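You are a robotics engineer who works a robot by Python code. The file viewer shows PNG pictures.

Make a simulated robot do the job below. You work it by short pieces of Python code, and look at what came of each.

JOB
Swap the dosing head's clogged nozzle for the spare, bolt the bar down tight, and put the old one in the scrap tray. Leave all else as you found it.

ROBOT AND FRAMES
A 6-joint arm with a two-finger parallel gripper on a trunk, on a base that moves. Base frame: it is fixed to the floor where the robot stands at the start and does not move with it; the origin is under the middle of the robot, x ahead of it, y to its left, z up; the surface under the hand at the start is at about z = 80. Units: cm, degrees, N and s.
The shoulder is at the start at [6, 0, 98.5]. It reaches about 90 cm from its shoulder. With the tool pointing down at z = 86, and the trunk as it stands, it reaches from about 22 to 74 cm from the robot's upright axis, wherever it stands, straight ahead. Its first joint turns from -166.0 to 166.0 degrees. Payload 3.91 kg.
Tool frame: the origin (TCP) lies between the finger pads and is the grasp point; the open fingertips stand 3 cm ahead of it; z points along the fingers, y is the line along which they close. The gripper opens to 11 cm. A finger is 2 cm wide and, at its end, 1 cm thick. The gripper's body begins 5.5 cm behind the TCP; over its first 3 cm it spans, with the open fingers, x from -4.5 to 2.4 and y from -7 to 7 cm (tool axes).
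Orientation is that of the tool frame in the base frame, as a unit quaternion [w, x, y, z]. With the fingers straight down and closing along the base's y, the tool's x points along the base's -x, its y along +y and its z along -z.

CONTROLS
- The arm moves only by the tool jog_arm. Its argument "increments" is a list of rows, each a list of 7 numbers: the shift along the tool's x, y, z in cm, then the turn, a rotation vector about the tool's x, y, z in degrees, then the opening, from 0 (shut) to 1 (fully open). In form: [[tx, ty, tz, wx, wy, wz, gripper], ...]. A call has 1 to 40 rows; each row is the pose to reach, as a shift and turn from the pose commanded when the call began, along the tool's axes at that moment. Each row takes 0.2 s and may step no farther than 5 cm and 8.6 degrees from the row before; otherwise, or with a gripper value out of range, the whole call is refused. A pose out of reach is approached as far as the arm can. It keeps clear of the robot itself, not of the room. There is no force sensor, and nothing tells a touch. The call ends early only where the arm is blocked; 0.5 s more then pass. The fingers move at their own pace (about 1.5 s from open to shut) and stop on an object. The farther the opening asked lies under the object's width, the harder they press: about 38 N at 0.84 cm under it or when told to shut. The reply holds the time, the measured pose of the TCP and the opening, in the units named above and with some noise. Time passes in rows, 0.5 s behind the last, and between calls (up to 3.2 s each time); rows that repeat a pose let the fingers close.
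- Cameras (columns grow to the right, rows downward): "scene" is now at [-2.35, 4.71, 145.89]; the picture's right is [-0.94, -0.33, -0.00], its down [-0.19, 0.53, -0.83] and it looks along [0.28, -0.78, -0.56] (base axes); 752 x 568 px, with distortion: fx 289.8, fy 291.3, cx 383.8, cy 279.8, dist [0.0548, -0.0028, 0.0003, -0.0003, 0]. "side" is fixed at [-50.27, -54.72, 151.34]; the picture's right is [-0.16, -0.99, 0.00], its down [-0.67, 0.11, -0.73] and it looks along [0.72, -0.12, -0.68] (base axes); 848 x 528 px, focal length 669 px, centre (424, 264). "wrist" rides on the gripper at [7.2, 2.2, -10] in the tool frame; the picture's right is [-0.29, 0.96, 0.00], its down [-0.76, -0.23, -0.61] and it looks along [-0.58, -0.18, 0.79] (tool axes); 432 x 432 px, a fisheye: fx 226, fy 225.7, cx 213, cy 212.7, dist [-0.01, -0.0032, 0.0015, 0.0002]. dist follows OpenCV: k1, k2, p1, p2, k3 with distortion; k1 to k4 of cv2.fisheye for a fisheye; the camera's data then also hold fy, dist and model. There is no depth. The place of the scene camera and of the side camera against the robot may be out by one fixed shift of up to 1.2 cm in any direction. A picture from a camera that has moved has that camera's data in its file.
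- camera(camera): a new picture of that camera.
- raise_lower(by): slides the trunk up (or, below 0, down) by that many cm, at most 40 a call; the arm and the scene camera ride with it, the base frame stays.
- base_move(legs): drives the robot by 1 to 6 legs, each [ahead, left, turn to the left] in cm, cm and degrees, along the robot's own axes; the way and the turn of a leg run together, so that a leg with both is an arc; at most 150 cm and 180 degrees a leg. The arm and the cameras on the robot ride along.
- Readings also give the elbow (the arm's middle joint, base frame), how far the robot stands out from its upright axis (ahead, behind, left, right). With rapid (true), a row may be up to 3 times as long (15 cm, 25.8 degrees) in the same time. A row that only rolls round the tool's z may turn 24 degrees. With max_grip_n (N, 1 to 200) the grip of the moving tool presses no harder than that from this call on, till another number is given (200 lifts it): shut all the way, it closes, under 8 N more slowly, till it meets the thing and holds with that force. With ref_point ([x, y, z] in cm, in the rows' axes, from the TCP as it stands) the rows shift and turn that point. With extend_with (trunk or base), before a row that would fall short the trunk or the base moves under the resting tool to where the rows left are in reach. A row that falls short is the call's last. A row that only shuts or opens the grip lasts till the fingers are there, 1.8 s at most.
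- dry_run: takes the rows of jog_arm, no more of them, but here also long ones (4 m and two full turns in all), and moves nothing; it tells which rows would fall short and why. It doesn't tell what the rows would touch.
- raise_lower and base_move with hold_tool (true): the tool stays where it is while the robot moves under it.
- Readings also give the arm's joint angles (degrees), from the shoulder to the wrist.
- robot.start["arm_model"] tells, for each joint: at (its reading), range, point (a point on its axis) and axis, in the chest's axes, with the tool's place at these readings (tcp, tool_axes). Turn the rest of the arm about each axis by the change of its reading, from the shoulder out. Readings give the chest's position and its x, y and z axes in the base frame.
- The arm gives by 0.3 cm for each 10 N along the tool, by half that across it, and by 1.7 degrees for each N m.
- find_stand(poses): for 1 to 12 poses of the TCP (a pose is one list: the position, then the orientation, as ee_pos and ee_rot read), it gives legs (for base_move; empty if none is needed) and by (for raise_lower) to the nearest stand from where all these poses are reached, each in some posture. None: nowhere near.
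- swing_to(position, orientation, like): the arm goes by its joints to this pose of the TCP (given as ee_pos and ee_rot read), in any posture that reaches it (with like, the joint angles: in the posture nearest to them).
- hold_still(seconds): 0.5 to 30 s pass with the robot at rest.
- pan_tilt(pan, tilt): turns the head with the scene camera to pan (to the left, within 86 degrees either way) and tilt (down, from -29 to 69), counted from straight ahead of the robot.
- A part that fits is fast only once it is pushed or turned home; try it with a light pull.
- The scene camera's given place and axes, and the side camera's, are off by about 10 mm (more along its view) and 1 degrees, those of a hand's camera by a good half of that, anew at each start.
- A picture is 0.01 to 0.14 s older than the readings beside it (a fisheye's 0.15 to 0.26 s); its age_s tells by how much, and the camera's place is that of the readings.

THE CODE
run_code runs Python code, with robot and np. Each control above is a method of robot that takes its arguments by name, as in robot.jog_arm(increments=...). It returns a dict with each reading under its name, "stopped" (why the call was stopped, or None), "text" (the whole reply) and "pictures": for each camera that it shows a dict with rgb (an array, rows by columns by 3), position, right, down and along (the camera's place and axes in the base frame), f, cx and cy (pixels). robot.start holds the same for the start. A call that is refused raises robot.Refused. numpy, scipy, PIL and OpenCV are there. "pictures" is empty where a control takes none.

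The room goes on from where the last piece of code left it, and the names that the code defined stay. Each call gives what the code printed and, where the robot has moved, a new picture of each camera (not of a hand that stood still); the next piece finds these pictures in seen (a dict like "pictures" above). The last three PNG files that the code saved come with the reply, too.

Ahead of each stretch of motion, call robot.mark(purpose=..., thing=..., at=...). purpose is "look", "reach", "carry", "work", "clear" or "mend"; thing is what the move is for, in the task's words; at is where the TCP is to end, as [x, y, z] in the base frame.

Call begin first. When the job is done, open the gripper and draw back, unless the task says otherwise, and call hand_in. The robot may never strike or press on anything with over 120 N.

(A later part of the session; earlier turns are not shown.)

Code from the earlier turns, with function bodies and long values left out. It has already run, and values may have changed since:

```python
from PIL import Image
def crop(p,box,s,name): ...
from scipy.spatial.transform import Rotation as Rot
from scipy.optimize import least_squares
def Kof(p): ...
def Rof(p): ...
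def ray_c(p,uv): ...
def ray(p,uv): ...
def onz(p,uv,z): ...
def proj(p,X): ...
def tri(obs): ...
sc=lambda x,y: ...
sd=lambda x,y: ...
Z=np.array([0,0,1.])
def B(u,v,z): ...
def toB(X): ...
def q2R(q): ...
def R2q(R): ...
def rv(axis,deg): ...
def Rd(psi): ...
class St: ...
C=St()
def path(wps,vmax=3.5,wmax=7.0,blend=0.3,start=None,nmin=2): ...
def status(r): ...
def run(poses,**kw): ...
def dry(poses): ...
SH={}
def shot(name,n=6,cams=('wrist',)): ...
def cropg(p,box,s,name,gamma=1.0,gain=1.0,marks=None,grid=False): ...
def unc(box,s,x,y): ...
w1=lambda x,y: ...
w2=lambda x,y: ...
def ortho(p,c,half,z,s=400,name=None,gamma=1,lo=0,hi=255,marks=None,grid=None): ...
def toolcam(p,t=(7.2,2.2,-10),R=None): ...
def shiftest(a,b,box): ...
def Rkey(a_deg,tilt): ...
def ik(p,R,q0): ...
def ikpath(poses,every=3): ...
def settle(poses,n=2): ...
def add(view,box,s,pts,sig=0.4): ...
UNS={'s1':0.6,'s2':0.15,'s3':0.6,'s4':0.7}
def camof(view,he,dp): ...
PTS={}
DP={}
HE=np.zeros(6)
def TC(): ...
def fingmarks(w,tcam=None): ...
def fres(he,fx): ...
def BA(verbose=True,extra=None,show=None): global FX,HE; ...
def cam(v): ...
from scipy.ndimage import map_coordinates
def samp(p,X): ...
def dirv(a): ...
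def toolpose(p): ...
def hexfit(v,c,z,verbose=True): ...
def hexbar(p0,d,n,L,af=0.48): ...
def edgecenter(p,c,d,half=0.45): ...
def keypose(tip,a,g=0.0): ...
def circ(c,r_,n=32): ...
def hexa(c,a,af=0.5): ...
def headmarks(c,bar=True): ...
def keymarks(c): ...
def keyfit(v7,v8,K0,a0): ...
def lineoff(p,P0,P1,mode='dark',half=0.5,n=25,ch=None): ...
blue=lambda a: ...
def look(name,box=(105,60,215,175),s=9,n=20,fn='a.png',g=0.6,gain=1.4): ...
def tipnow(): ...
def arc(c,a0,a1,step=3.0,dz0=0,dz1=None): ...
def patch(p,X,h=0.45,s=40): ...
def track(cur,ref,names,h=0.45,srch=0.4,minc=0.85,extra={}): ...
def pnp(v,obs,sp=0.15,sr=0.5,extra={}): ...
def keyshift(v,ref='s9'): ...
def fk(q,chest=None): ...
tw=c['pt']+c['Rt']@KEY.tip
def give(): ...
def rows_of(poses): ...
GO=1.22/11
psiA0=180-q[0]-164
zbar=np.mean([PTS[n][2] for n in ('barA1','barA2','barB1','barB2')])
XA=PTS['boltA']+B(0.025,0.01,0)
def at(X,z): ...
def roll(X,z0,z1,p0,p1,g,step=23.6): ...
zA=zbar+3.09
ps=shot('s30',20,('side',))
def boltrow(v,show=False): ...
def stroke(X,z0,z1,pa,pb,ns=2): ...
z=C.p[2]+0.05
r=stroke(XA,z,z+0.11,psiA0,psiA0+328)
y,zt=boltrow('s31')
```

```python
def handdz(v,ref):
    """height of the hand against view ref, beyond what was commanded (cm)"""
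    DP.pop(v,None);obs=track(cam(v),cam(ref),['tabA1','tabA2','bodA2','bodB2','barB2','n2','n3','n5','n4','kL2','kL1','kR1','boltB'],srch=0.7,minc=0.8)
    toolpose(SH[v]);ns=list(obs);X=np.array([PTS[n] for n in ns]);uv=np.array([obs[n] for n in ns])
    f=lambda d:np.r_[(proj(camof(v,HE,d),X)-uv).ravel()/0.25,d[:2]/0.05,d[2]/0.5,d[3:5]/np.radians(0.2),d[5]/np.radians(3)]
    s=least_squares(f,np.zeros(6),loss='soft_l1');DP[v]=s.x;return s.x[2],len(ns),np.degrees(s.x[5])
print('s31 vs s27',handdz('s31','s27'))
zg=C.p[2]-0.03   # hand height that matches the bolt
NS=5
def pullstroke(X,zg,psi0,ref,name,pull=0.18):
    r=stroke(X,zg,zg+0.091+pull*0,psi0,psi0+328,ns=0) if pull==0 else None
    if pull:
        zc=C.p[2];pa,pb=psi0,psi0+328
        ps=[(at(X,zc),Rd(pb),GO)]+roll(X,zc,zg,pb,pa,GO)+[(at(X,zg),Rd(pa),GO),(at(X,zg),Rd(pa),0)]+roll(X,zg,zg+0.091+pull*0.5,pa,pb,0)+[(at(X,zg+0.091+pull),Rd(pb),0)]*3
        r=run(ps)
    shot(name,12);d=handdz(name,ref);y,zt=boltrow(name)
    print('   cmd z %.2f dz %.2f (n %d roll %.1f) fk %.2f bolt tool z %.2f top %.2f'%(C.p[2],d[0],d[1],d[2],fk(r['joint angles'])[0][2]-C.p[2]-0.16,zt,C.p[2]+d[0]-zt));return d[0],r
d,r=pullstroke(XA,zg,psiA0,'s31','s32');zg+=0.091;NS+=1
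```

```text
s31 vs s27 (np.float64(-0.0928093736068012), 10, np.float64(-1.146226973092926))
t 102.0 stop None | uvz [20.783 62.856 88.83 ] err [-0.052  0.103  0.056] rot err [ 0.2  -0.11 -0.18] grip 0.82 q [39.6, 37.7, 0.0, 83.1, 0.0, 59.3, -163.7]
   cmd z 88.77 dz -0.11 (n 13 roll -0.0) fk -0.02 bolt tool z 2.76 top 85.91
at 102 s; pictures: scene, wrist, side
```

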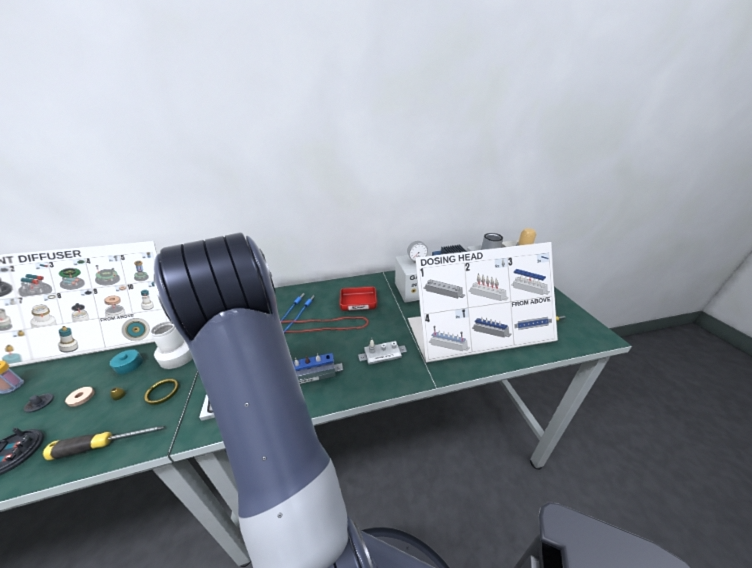

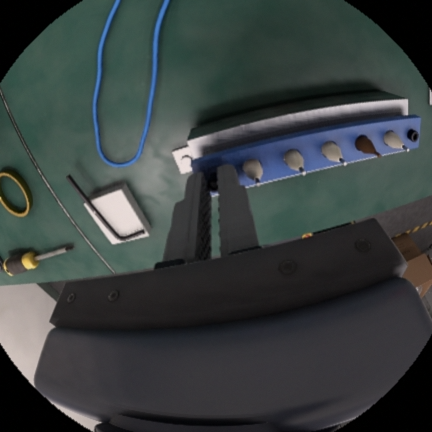

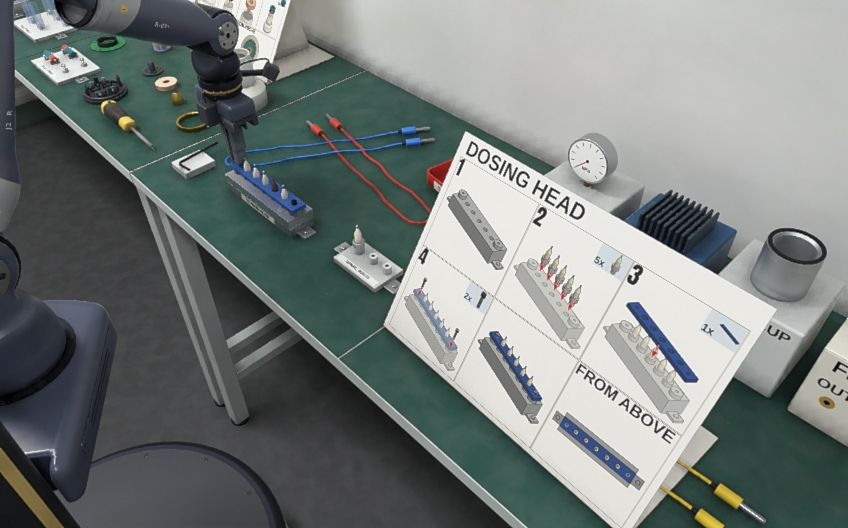

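```python
r=run([(at(XA,C.p[2]+0.15),C.R,0),(at(XA,C.p[2]+0.3),C.R,0)]+[(at(XA,C.p[2]+0.3),C.R,0)]*2)
shot('s33',12);d=handdz('s33','s32');y,zt=boltrow('s33')
print('   cmd z %.2f dz %.2f (n %d roll %.1f) fk %.2f bolt tool z %.2f top %.2f'%(C.p[2],d[0],d[1],d[2],fk(r['joint angles'])[0][2]-C.p[2]-0.16,zt,C.p[2]+d[0]-zt))
Image.fromarray(np.hstack([cropg(cam(v),(170,145,260,235),7,None,0.6,1.6,marks=headmarks(cam(v))) for v in ('s32','s33')])).save('a.png')
```

```text
t 102.9 stop None | uvz [20.754 62.97  89.07 ] err [-0.081  0.216 -0.004] rot err [ 0.2  -0.11 -0.18] grip 0.82 q [39.6, 37.5, 0.0, 82.7, 0.0, 59.8, -163.6]
   cmd z 89.07 dz -0.10 (n 13 roll -0.2) fk 0.04 bolt tool z 2.76 top 86.21
at 103 s; pictures: scene, wrist, side, a.png
```

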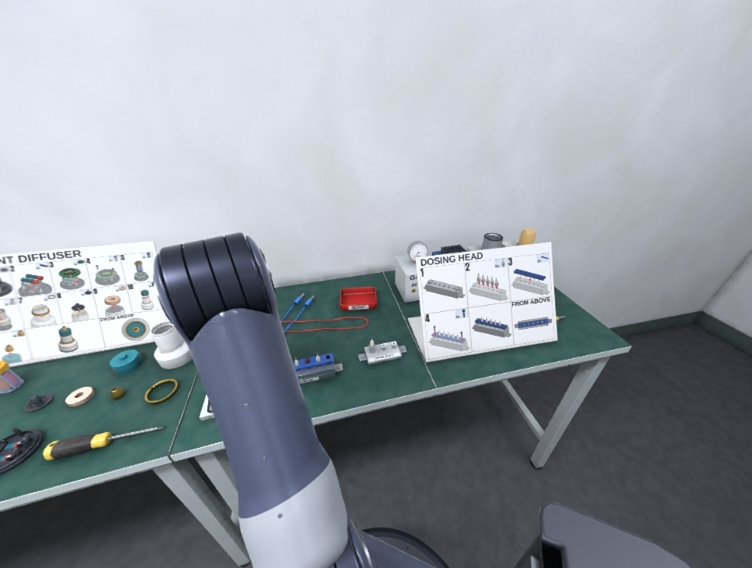

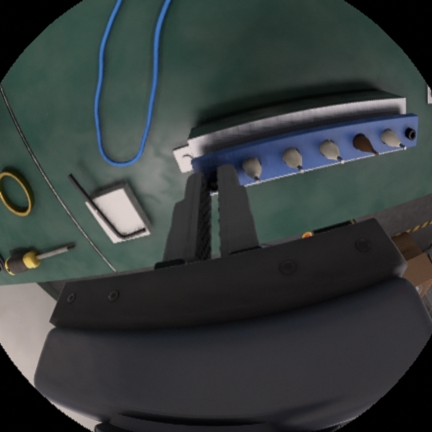

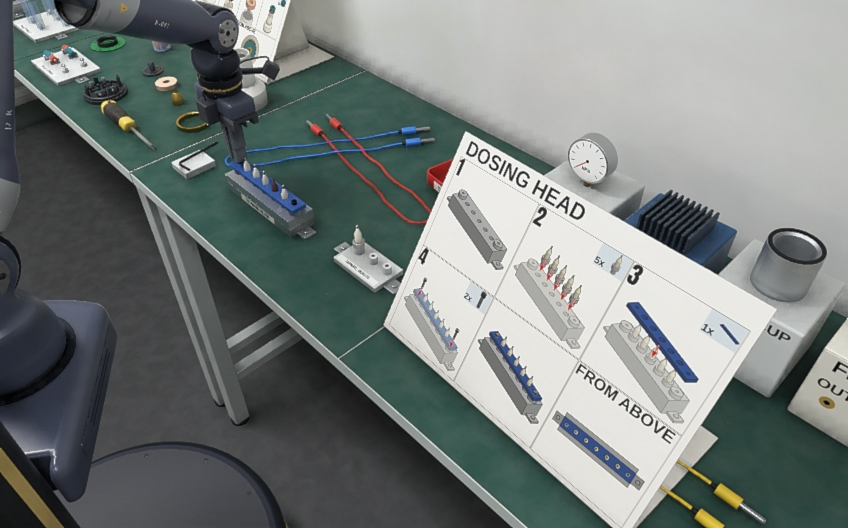

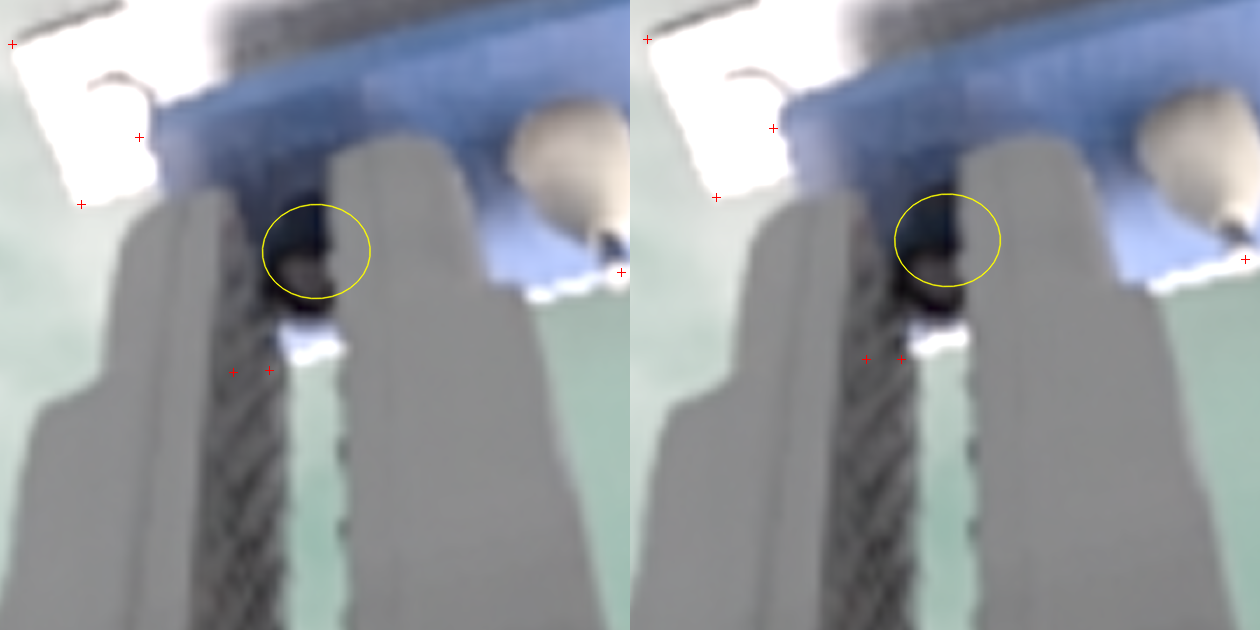

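```python
robot.mark(purpose='carry',thing='bolt',at=list(at(PTS['post2'],86)))
r=run(settle(path([(at(XA,93.6),C.R,0,1.5)]),1))
p=shot('s34',20);ps=shot('s34',20,('side',))
cropg(cam('s34'),(160,110,270,215),9,'a.png',0.6,1.6,marks=headmarks(cam('s34')))
cropg(ps,(205,115,265,180),15,'b.png',0.7)
```

```text
t 104.3 stop None | uvz [20.809 62.801 93.6  ] err [-0.026  0.047  0.   ] rot err [ 0.2  -0.11 -0.18] grip 0.82 q [39.5, 33.6, 0.0, 80.1, 0.0, 66.4, -163.6]
at 104 s; pictures: scene, wrist, side, a.png, b.png
```

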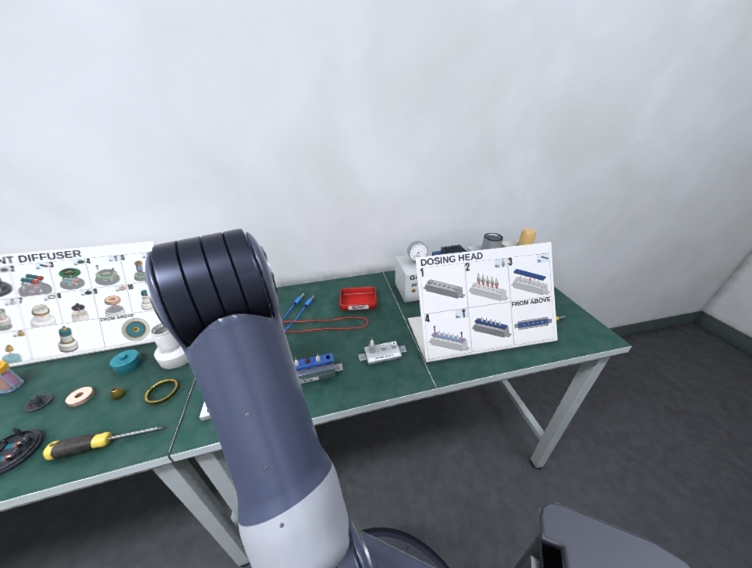

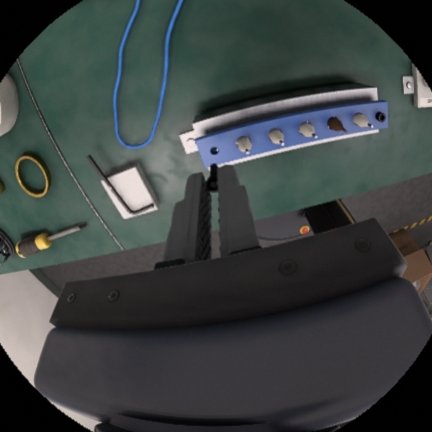

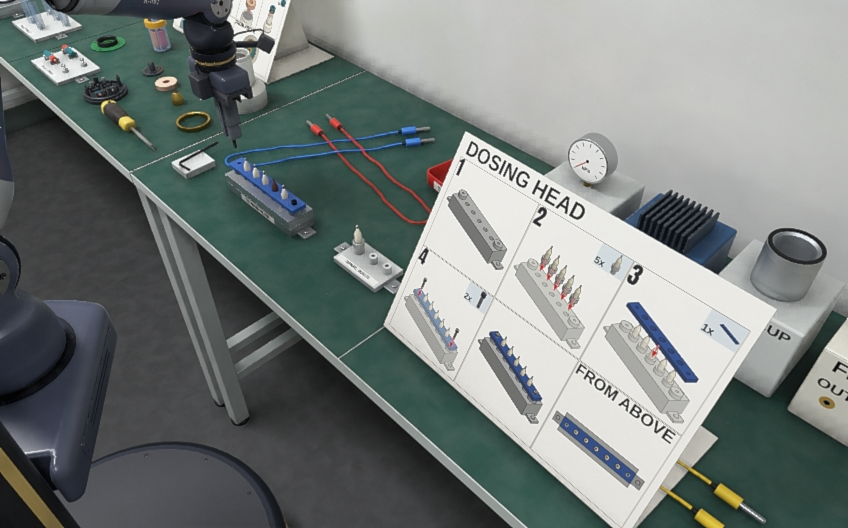

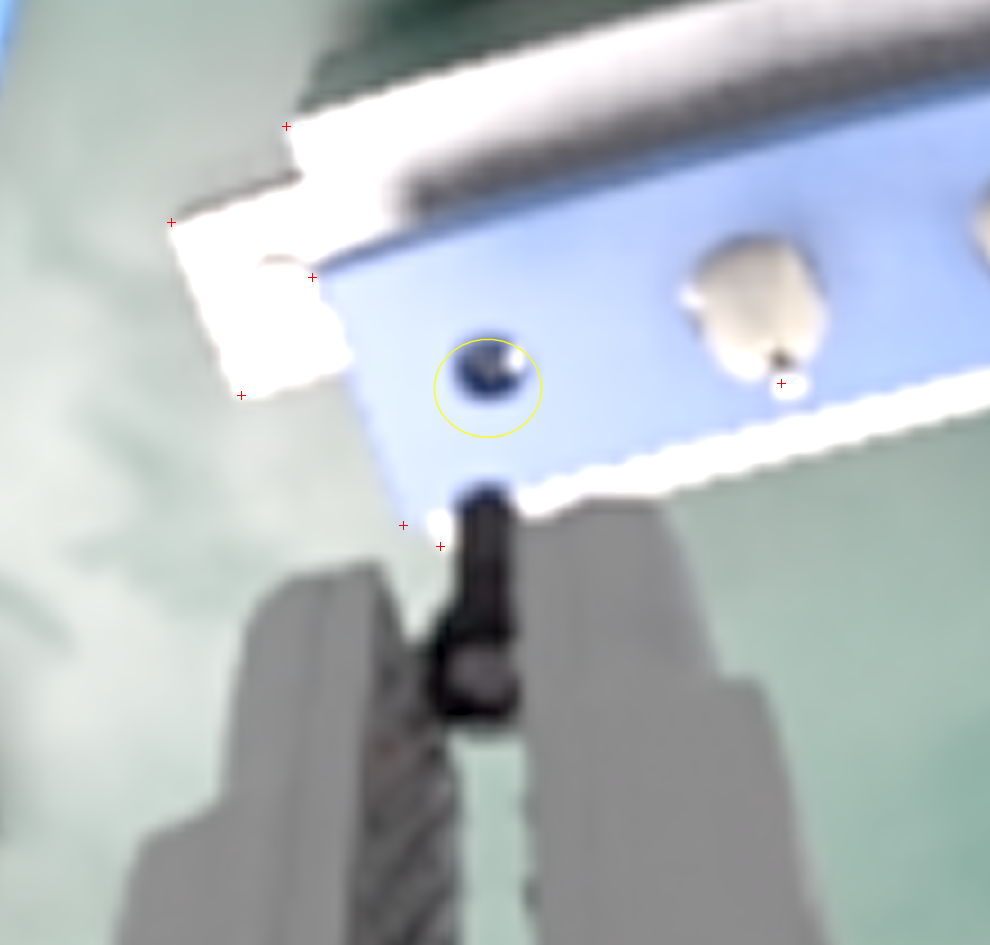

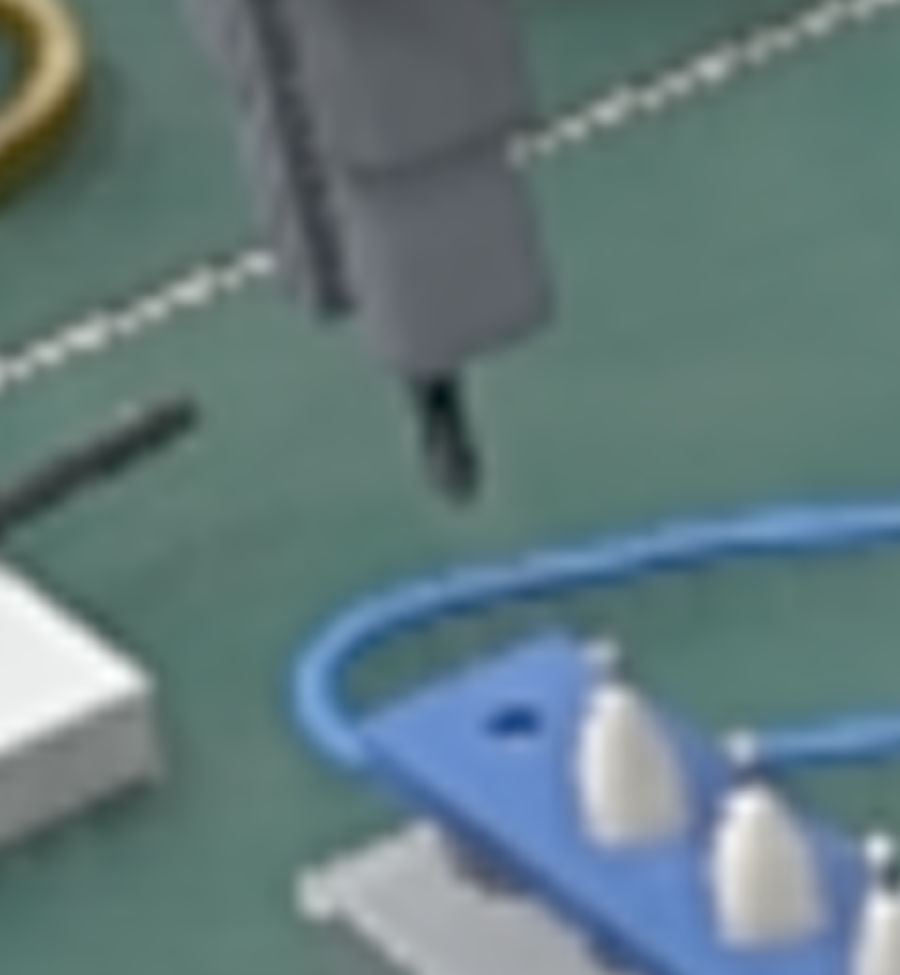

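```python
DP.pop('s34',None);c=pnp('s34',track(cam('s34'),cam('s33'),['tabA1','tabA2','bodA2','bodB2','kL2','kL1','kR1','n3','n5'],minc=0.8),0.05,0.2)
cs=dict(cam('s2_side'));cs['f32']=SH['s34_side']['f32']
X,e=tri([(c,unc((160,110),9,487,509)),(cs,unc((205,115),15,460,487))]);print(c['Rt'].T@(X-c['pt']),e)
def ontool(uv,x=0.0):
    t=TC();d=ray(t,uv)[0];return t['position']+d*(x-t['position'][0])/d[0]
print('tip if x=0',ontool(unc((160,110),9,487,509)),'head',ontool(unc((160,110),9,480,682)))
print('hole',toB(onz(c,unc((160,110),9,490,367),zbar)))
def rollpath(wps,vmax=3.5,wmax=20):
    return path(wps,vmax=vmax,wmax=wmax)
def vpath(wps,psi0,vmax=3.5,wmax=20.0):
    """upright hand; wps: (p,psi,g[,v]); psi unwrapped"""
    pts=[(C.p,psi0,C.g)]+[(np.array(w[0],float),w[1],w[2]) for w in wps];vs=[w[3] if len(w)>3 else vmax for w in wps];T=[0]
    for a,b,v in zip(pts[:-1],pts[1:],vs): T.append(T[-1]+max(np.linalg.norm(b[0]-a[0])/v,abs(b[1]-a[1])/wmax,0.3))
    T=np.array(T);M=np.array([np.r_[p[0],p[1]] for p in pts]);n=max(2,int(np.ceil(T[-1]+1)));w=np.ones(n)
    if n>2: w[0]=w[-1]=.5
    out=[]
    for t in np.cumsum(w)/w.sum()*T[-1]:
        t=min(t,T[-1]);h=min(.6,t,T[-1]-t);tt=np.linspace(t-h,t+h,9);m=[np.interp(tt,T,M[:,i]).mean() for i in range(4)]
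        k=min(len(pts)-1,max(1,int(np.searchsorted(T,t-1e-9))));out.append((np.array(m[:3]),Rd(m[3]),pts[k][2]))
    C.psi=pts[-1][1];return out
P1=PTS['post1'].copy()
pl=vpath([(B(-12,65.2,93.8),60,0),(at(P1,91.5),34.5,0,2.0),(at(P1,88.9),34.5,0,1.2)],psiA0+328)
Q=ikpath(pl,0)
sd_=cam('s2_side');print('board',toB(tri([(sd_,(465,131)),(cam('s17'),(368,37))])[0]),toB(tri([(sd_,(385,326)),(cam('s17'),(249,117))])[0]))
```

```text
s34 n 7 rms 0.11 d [ 0.04 -0.05 -0.2 ] rot [-0.   -0.01 -0.18] []
[0.064 0.017 5.123] [array([-0.2,  0.5]), array([0.2, 0.1])]
tip if x=0 [0.    0.015 5.348] head [ 0.    -0.046  2.537]
hole [20.795 62.76  84.994]
min [  41.   32.   68.    0.   65. -156.] max [81. 46. 82.  0. 70. 64.] maxstep [ 3.  2.  2.  0.  2. 16.]
board [-23.454  72.6   106.244] [-22.676  57.95   80.302]
at 104 s; pictures: none, as the robot has not moved
```

```python
BT=np.array([0.05,0.015,5.15])
tp=at(P1,88.15)-Rd(34.5)@np.r_[BT[:2],0]
pl=vpath([(B(-12,65.2,93.6),60,0),(at(tp,91),34.5,0,2.0),(tp,34.5,0,1.2)],psiA0+328)
robot.mark(purpose='carry',thing='bolt',at=list(at(tp,85.6)))
r=run(settle(pl,2))
p=shot('s35',20);ps=shot('s35',20,('side',));c=cam('s35')
SPN=['post1','post2','spL1','spL2','spR1','spR2','stL1','stL2','stR1','stR2','spare']
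def sparemarks(c): return [proj(c,PTS[n])[0] for n in SPN]
cropg(c,(150,70,280,215),8,'a.png',0.7,1.2,marks=sparemarks(c)+[proj(TC(),[(0,0,3),BT])])
cs['f32']=ps['f32'];tw=c['pt']+c['Rt']@BT
cropg(cs,(345,215,410,285),14,'b.png',0.7,marks=[proj(cs,[tw,tw+2*Z]),proj(cs,PTS['post1'])[0]])
```

```text
Traceback (most recent call last):
  File "code63", line 6, in <module>
    r=run(settle(pl,2))
  File "code4", line 50, in run
    r=robot.jog_arm(increments=rows_of(ch),**kw)
Refused: row 1 steps farther than a row can; nothing moved
at 104 s; pictures: scene, wrist, side
```

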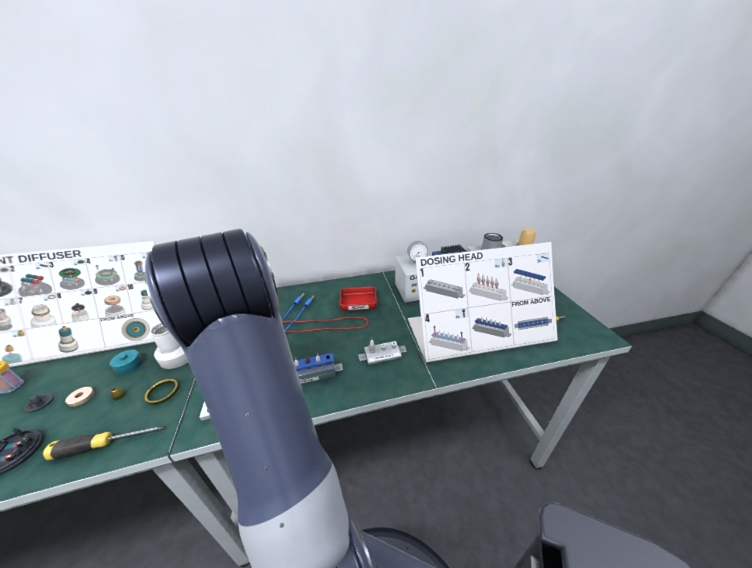

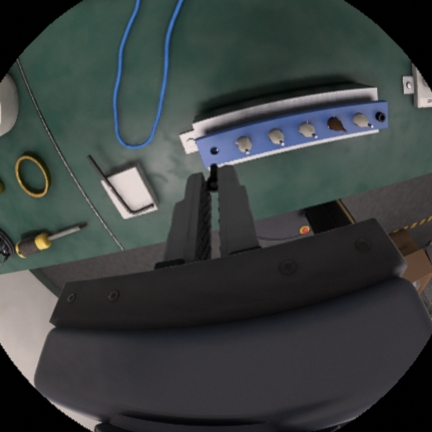

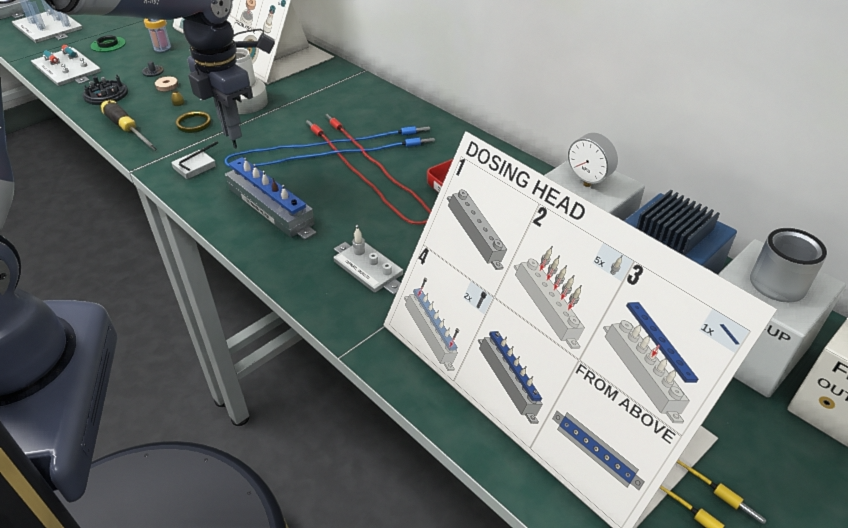

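```python
vpath.__defaults__=(3.5,8.4)
pl=vpath([(B(-12,65.2,93.6),62,0),(at(tp,91),40,0,2.0),(tp,34.5,0,1.2)],psiA0+328)
print(len(pl))
r=run(settle(pl,2))
p=shot('s35',20);ps=shot('s35',20,('side',));c=cam('s35')
SPN=['post1','post2','spL1','spL2','spR1','spR2','stL1','stL2','stR1','stR2','spare']
def sparemarks(c): return [proj(c,PTS[n])[0] for n in SPN]
cropg(c,(150,70,280,215),8,'a.png',0.7,1.2,marks=sparemarks(c)+[proj(TC(),[(0,0,3),BT])])
cs['f32']=ps['f32'];tw=c['pt']+c['Rt']@BT
cropg(cs,(345,215,410,285),14,'b.png',0.7,marks=[proj(cs,[tw,tw+2*Z]),proj(cs,PTS['post1'])[0]])
```

```text
35
t 111.8 stop None | uvz [-15.204  65.377  88.2  ] err [-0.206  0.012  0.05 ] rot err [-0.18 -0.18 -0.06] grip 0.82 q [81.0, 45.9, 0.0, 69.8, -0.2, 64.0, 64.6]
at 112 s; pictures: scene, wrist, side, a.png, b.png
```

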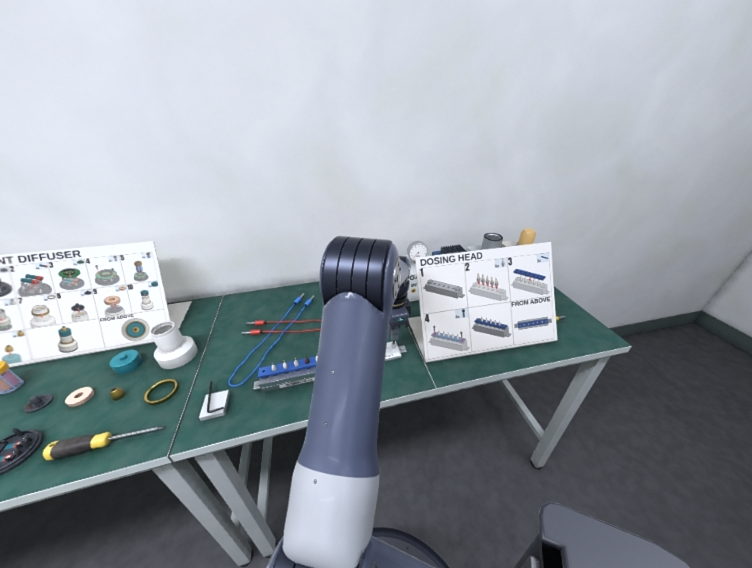

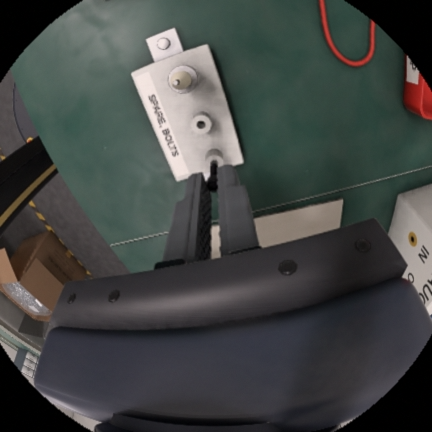

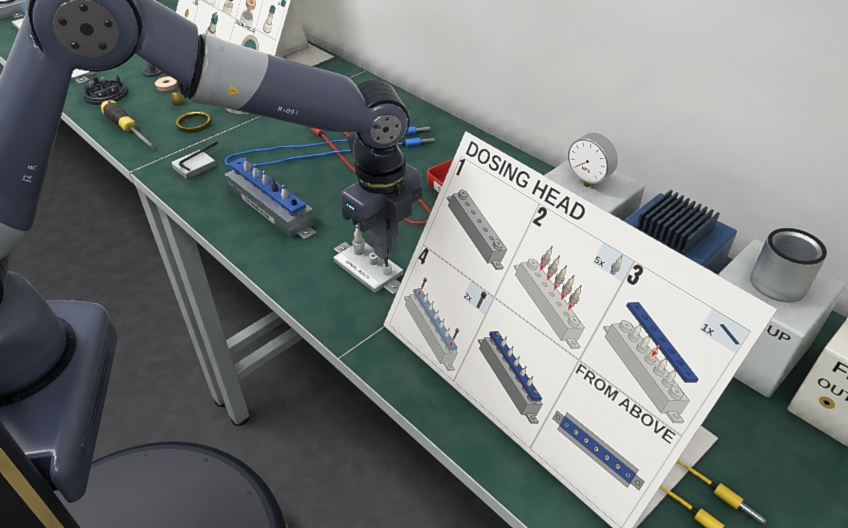

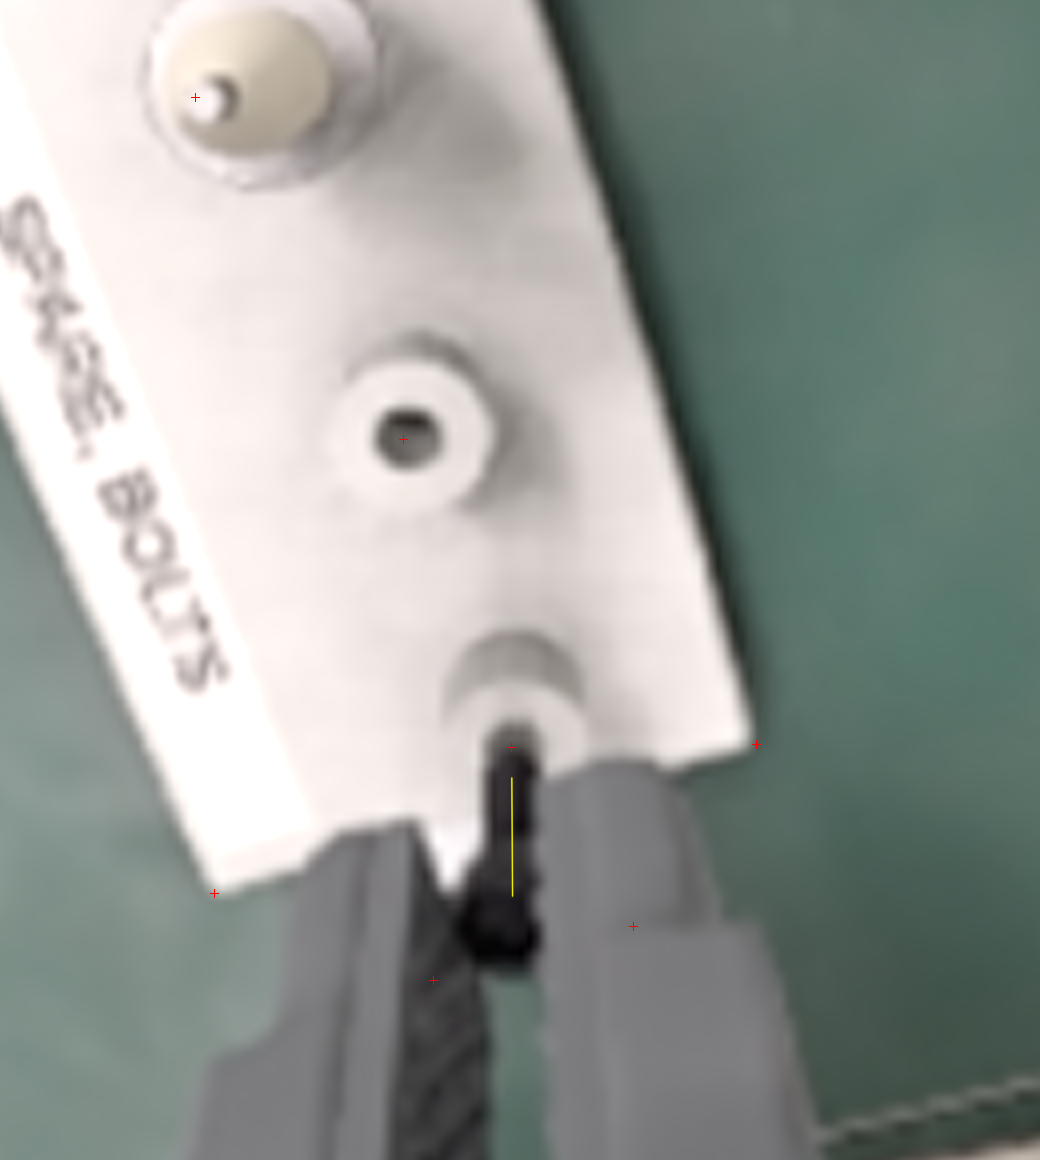

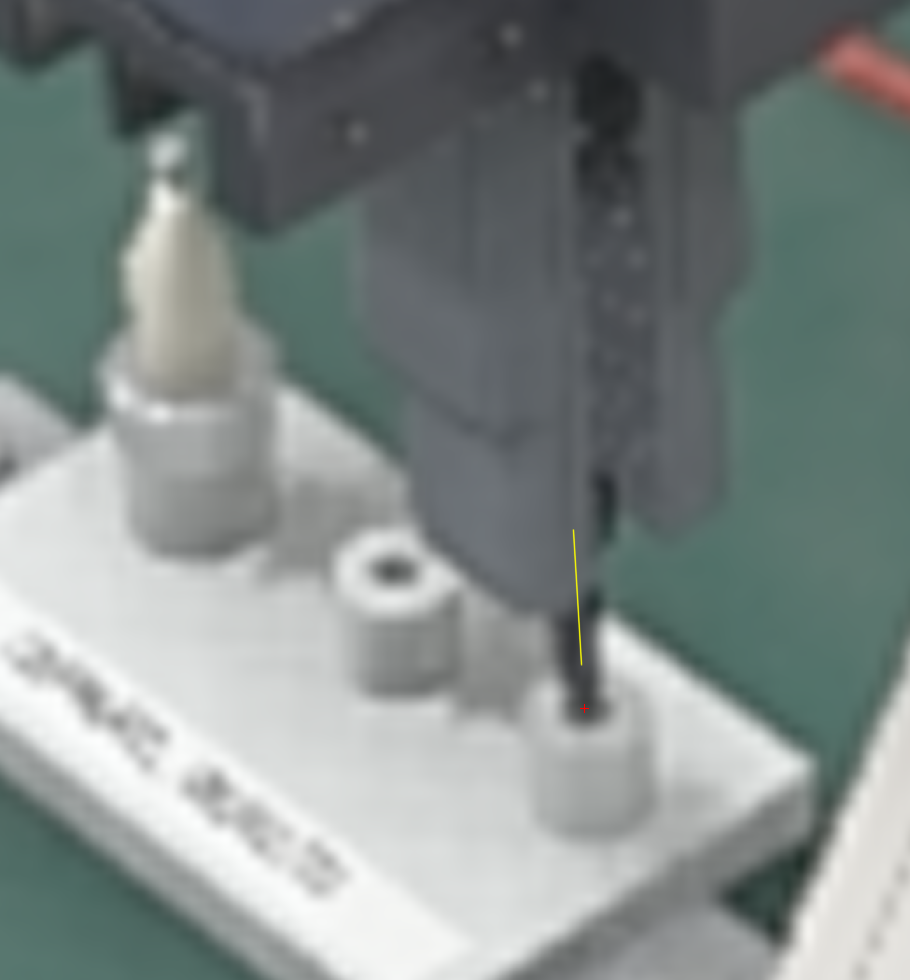

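```python
cropg(SH['s35'],(120,15,260,135),8,'a.png',0.9)
```

```text
at 112 s; pictures: a.png
```

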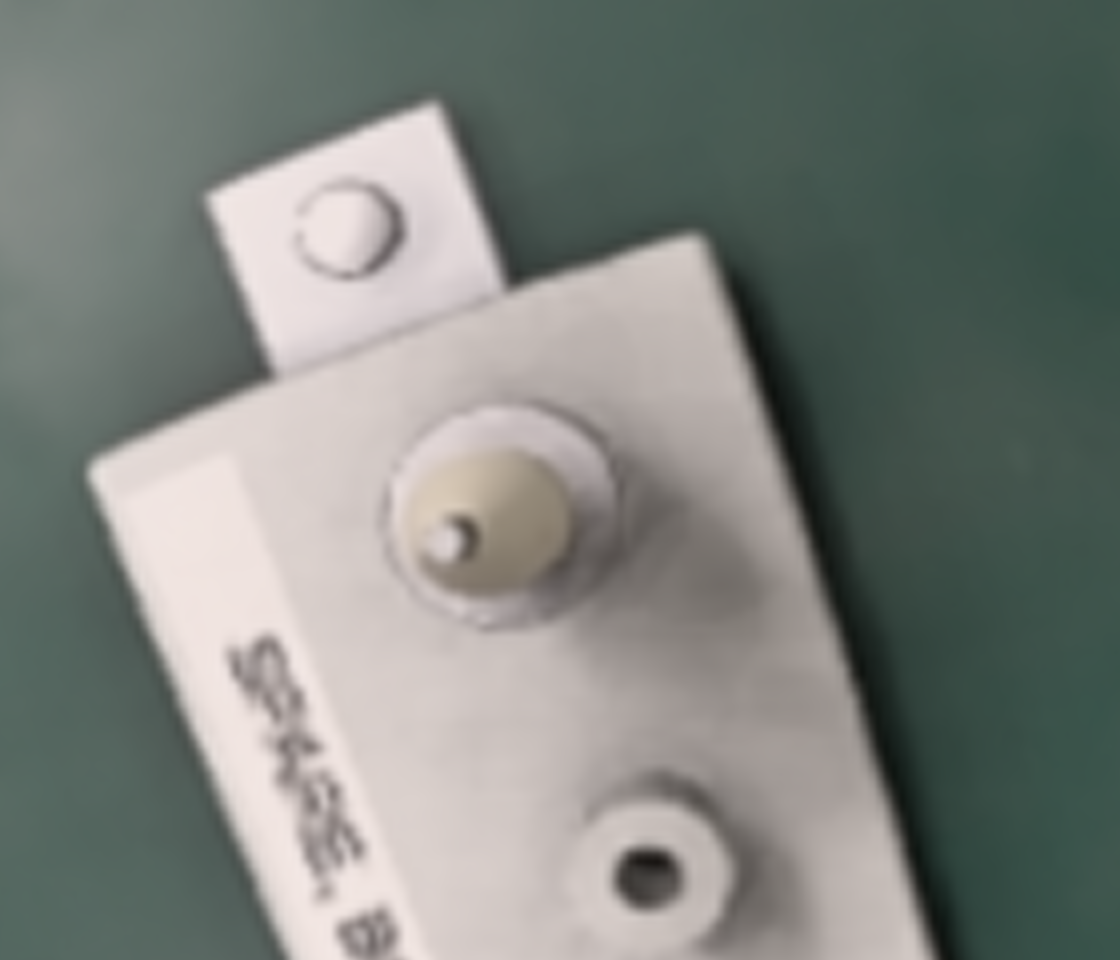

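```python
add('s35',(120,15,0,0),8,dict(stR1=(203,196),stR2=(438,98),spR1=(84,467),spR2=(703,229),spare=(446,545),post2=(649,878,.3)))
add('s35',(150,70,0,0),8,dict(spL1=(217,896),spL2=(755,742),post1=(513,748,.5)))
UNS.update(s35=0.04)
BA(verbose=False)
for n in SPN[:2]+['spare','boltA','boltB']: print(n,toB(PTS[n]))
c=cam('s35');print(toB(DP['s35'][:3]),'tip-post',toB(c['pt']+c['Rt']@BT-PTS['post1']))
dlt=PTS['post1']-(c['pt']+c['Rt']@BT);tp=C.p+np.r_[dlt[:2],0];ztop1=C.p[2]+dlt[2]
r=run(settle(path([(at(tp,ztop1+0.15),C.R,0,0.5),(at(tp,ztop1-0.4),C.R,0,0.25),(at(tp,ztop1-1.3),C.R,0,0.45)]),2))
def fkerr():
    pf,Rf=fk(C.last['joint angles']);print('   fk-cmd',toB(pf-C.p-0.16*Z).round(2),np.degrees(toB(Rot.from_matrix(Rf@C.R.T).as_rotvec())).round(2))
fkerr()
p=shot('s36',20);c=cam('s36')
cropg(c,(160,100,270,215),8,'a.png',0.7,1.2,marks=sparemarks(c)+[proj(TC(),[(0,0,3),BT])])
```

```text
post1 [-14.957  65.395  82.337]
post2 [-11.789  65.413  82.338]
spare [-8.33  65.431 86.26 ]
boltA [20.808 62.745 85.542]
boltB [ 4.472 62.711 85.544]
[ 0.004 -0.01   0.008] tip-post [ 0.014 -0.025  0.672]
t 113.7 stop None | uvz [-15.049  65.592  86.44 ] err [-0.037  0.203  0.262] rot err [-0.18 -0.18 -0.06] grip 0.82 q [80.9, 47.6, 0.0, 70.2, -0.2, 62.0, 64.6]
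   fk-cmd [0.08 0.06 0.21] [-0.11 -0.33  0.1 ]
at 114 s; pictures: scene, wrist, side, a.png
```

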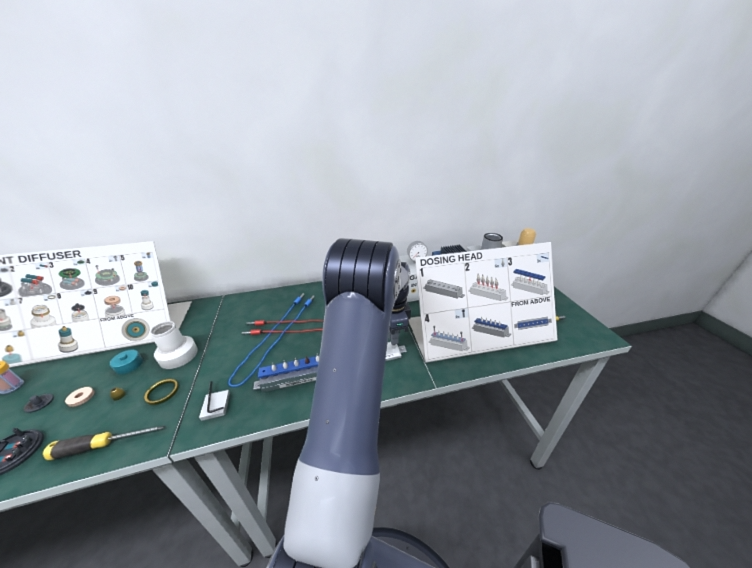

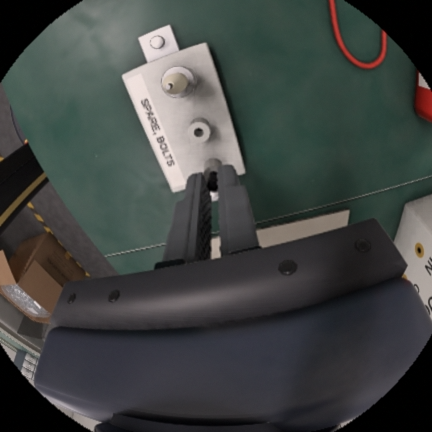

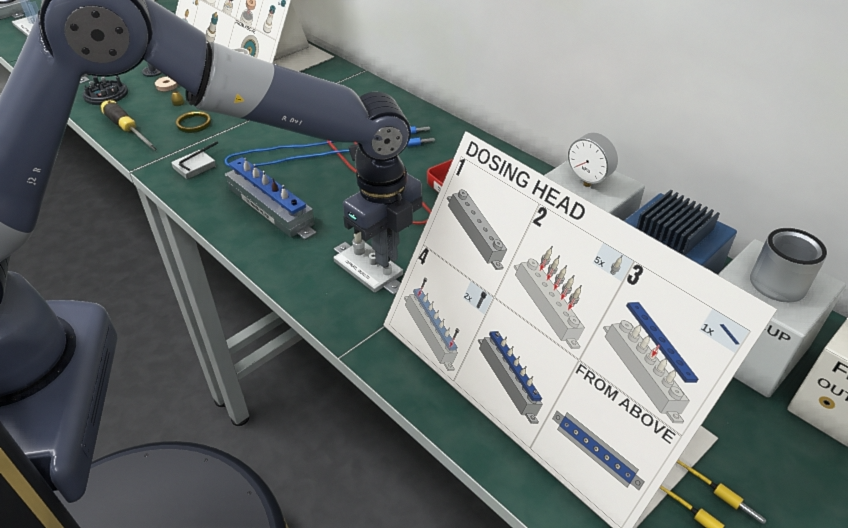

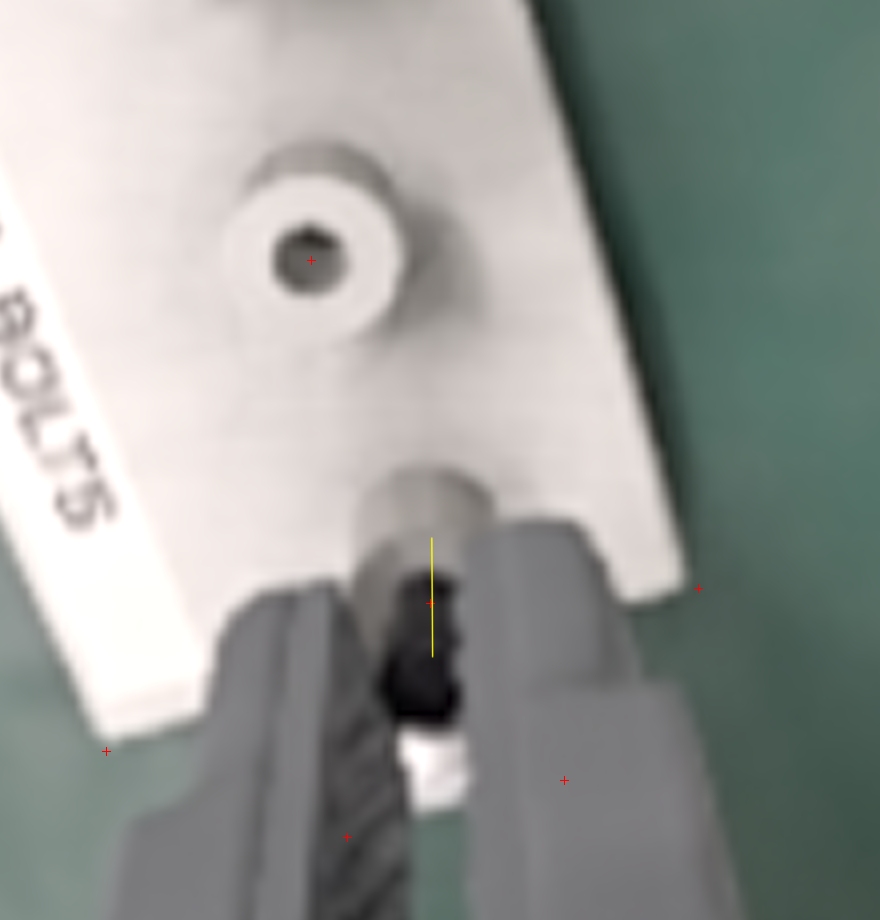

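```python
POST1=(C.p+0.2*Z,34.5)
XB=PTS['boltB']+B(0.01,0.0,0)
q,_=ik(at(XB,88),Rd(0),C.last['joint angles']);psiB0=180-q[0]-164;print(psiB0,toB(PTS['n5']))
robot.mark(purpose='clear',thing='bolt',at=list(C.p+4*Z))
r=run([(C.p+0.18*Z,C.R,0),(C.p+0.18*Z,C.R,GO),(C.p+0.18*Z,C.R,GO)])
pl=vpath([(at(C.p,89.8),34.5,GO,1.5),(at(XB,91),psiB0+6,GO),(at(XB,zbar+4.2),psiB0,GO,1.2)],34.5)
Q=ikpath(pl,0)
robot.mark(purpose='reach',thing='bolt',at=list(at(XB,zbar+3.09)))
r=run(settle(pl,2))
p=shot('s37',20);c=cam('s37')
cropg(c,(120,110,300,250),6,'a.png',0.6,1.3,marks=headmarks(c)+fingmarks(p['grip']))
```

```text
-43.930591108292845 [ 7.022 62.69  87.286]
t 114.6 stop None | uvz [-15.175  65.53   86.37 ] err [-0.163  0.14   0.012] rot err [ 0.25 -0.04  0.05] grip 1.23 q [80.9, 47.8, 0.0, 69.9, -0.3, 62.5, 64.7]
min [60. 34. 69.  0. 58. 64.] max [ 81.  47.  87.   0.  66. 164.] maxstep [ 3.  2.  3.  0.  2. 11.]
t 117.9 stop None | uvz [ 4.381 62.905 89.24 ] err [-0.101  0.194  0.046] rot err [ 0.1  -0.06  0.03] grip 1.23 q [59.8, 35.1, 0.0, 86.5, -0.1, 58.4, 164.2]
at 118 s; pictures: scene, wrist, side, a.png
```

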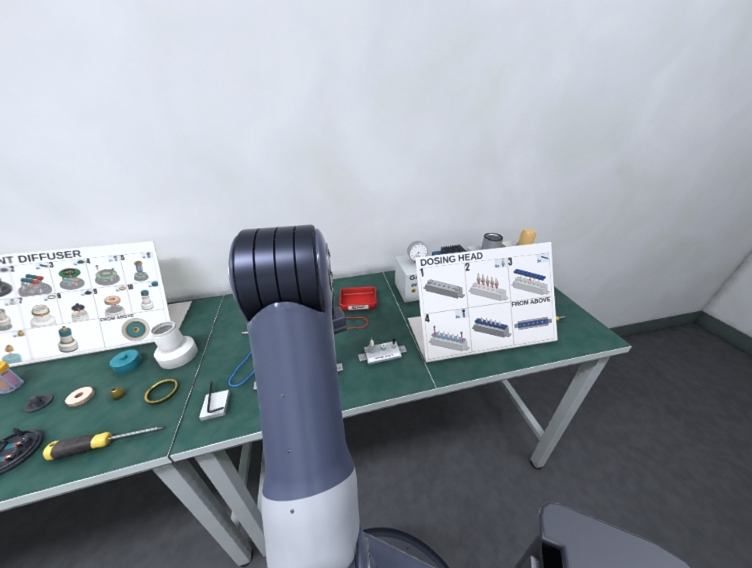

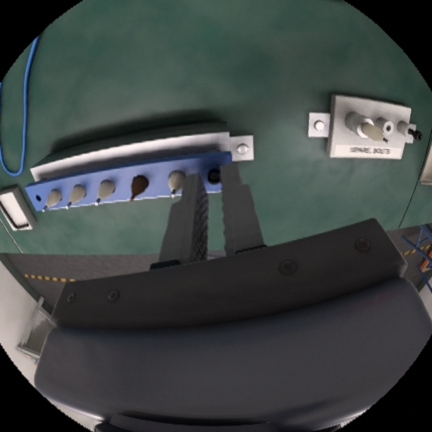

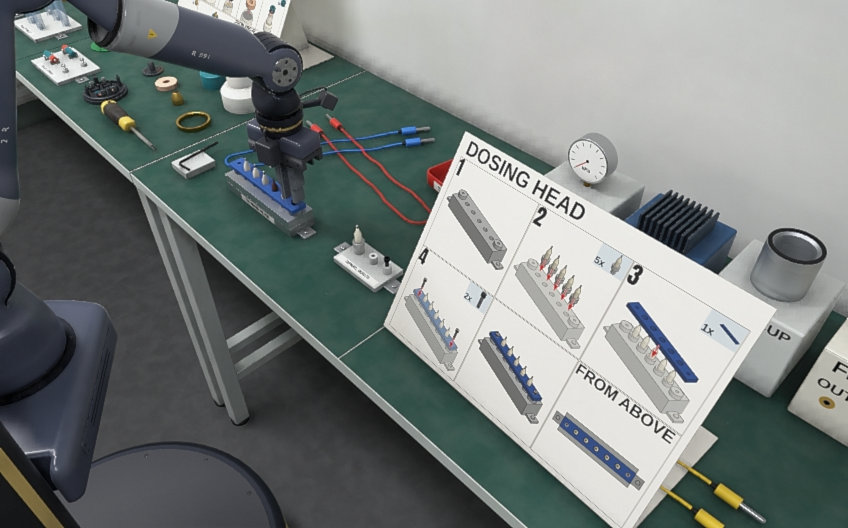

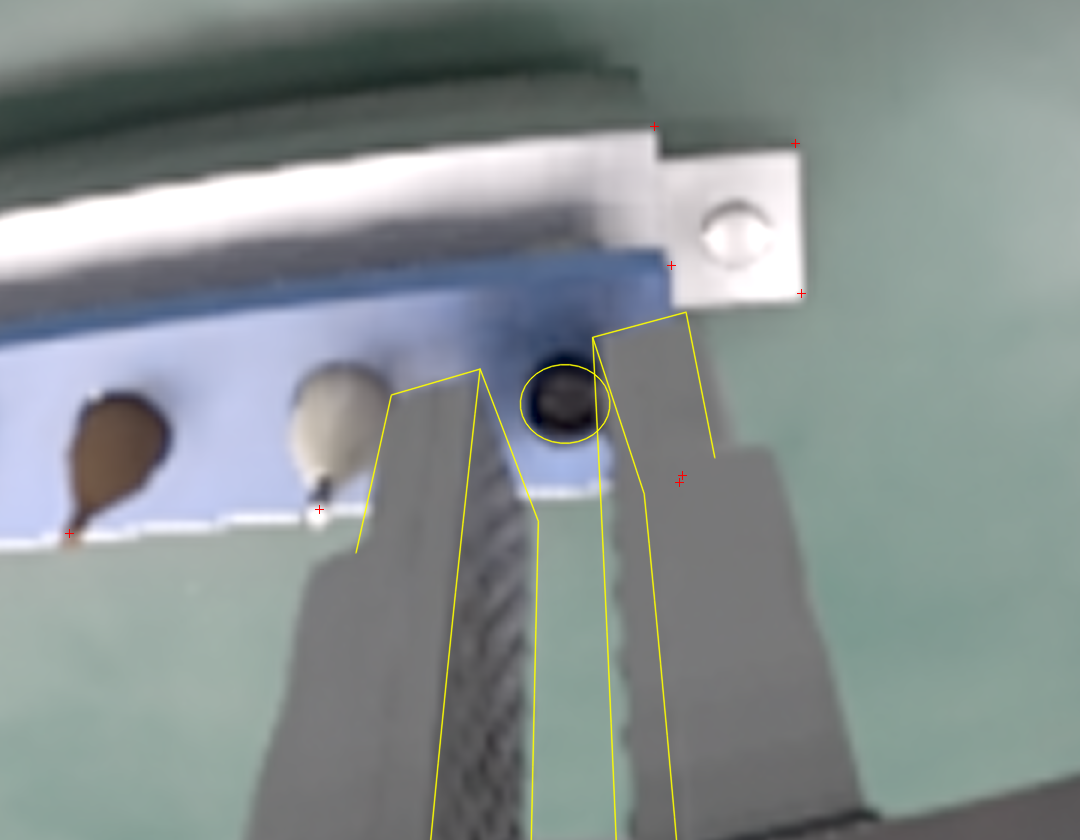

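```python
XB=XB+B(0,-0.04,0);zB=zbar+3.07
r=run(path([(at(XB,zB),Rd(psiB0),GO,0.6)])+[(at(XB,zB),Rd(psiB0),GO),(at(XB,zB),Rd(psiB0),0)])
robot.mark(purpose='work',thing='bolt',at=list(at(XB,zB+0.4)))
r=run(settle(roll(XB,zB,zB+0.085,psiB0,psiB0+328,0),0));shot('s38',8);print(boltrow('s38'))
z=zB+0.085
for k in range(3):
    if r['stopped']: break
    r=stroke(XB,z,z+0.085,psiB0,psiB0+328,ns=0);z+=0.085;shot('s39_%d'%k,8);print(boltrow('s39_%d'%k));fkerr()
r=run([(at(XB,z+0.15),C.R,0)]+[(at(XB,z+0.3),C.R,0)]*3);fkerr();shot('s40',12);print(boltrow('s40'))
Image.fromarray(np.hstack([cropg(cam(v),(170,145,260,235),7,None,0.6,1.6,marks=headmarks(cam(v))) for v in ('s38','s40')])).save('a.png')
```

```text
t 119.6 stop None | uvz [ 4.358 62.743 88.05 ] err [-0.124  0.073 -0.014] rot err [ 0.19 -0.13  0.03] grip 0.84 q [59.8, 36.2, 0.0, 87.1, -0.1, 56.8, 164.2]
t 122.9 stop None | uvz [ 4.324 62.829 88.19 ] err [-0.158  0.158  0.041] rot err [-0.18 -0.18 -0.26] grip 0.84 q [59.7, 36.0, 0.0, 87.3, -0.4, 56.5, -163.4]
(np.float64(188.99999999999966), np.float64(2.7800000000000002))
t 130.0 stop None | uvz [ 4.314 62.931 88.46 ] err [-0.168  0.261  0.226] rot err [-0.03 -0.11 -0.01] grip 0.84 q [59.8, 35.9, 0.0, 87.3, -0.1, 56.7, -163.9]
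(np.float64(188.99999999999966), np.float64(2.7800000000000002))
   fk-cmd [ 0.05 -0.02  0.02] [-0.11 -0.17  0.1 ]
t 137.3 stop None | uvz [ 4.363 62.807 88.33 ] err [-0.119  0.137  0.011] rot err [-0.18 -0.18 -0.01] grip 0.86 q [59.7, 35.8, 0.0, 87.3, -0.3, 56.8, -163.6]
(np.float64(188.79999999999967), np.float64(2.81))
   fk-cmd [ 0.07 -0.03  0.02] [-0.09 -0.34  0.  ]
t 144.4 stop None | uvz [ 4.343 62.854 88.38 ] err [-0.139  0.184 -0.024] rot err [ 0.11 -0.4  -0.26] grip 0.84 q [59.7, 35.9, 0.0, 87.0, -0.3, 57.1, -163.3]
(np.float64(189.29999999999964), np.float64(2.74))
   fk-cmd [ 0.07  0.06 -0.01] [ 0.   -0.33 -0.3 ]
t 145.2 stop None | uvz [ 4.427 62.803 88.51 ] err [-0.055  0.132 -0.194] rot err [ 0.15 -0.29 -0.26] grip 0.84 q [59.7, 35.8, 0.0, 87.0, -0.3, 57.3, -163.3]
   fk-cmd [ 0.07  0.   -0.23] [ 0.1  -0.32 -0.3 ]
(np.float64(189.69999999999962), np.float64(2.69))
at 145 s; pictures: scene, wrist, side, a.png
```

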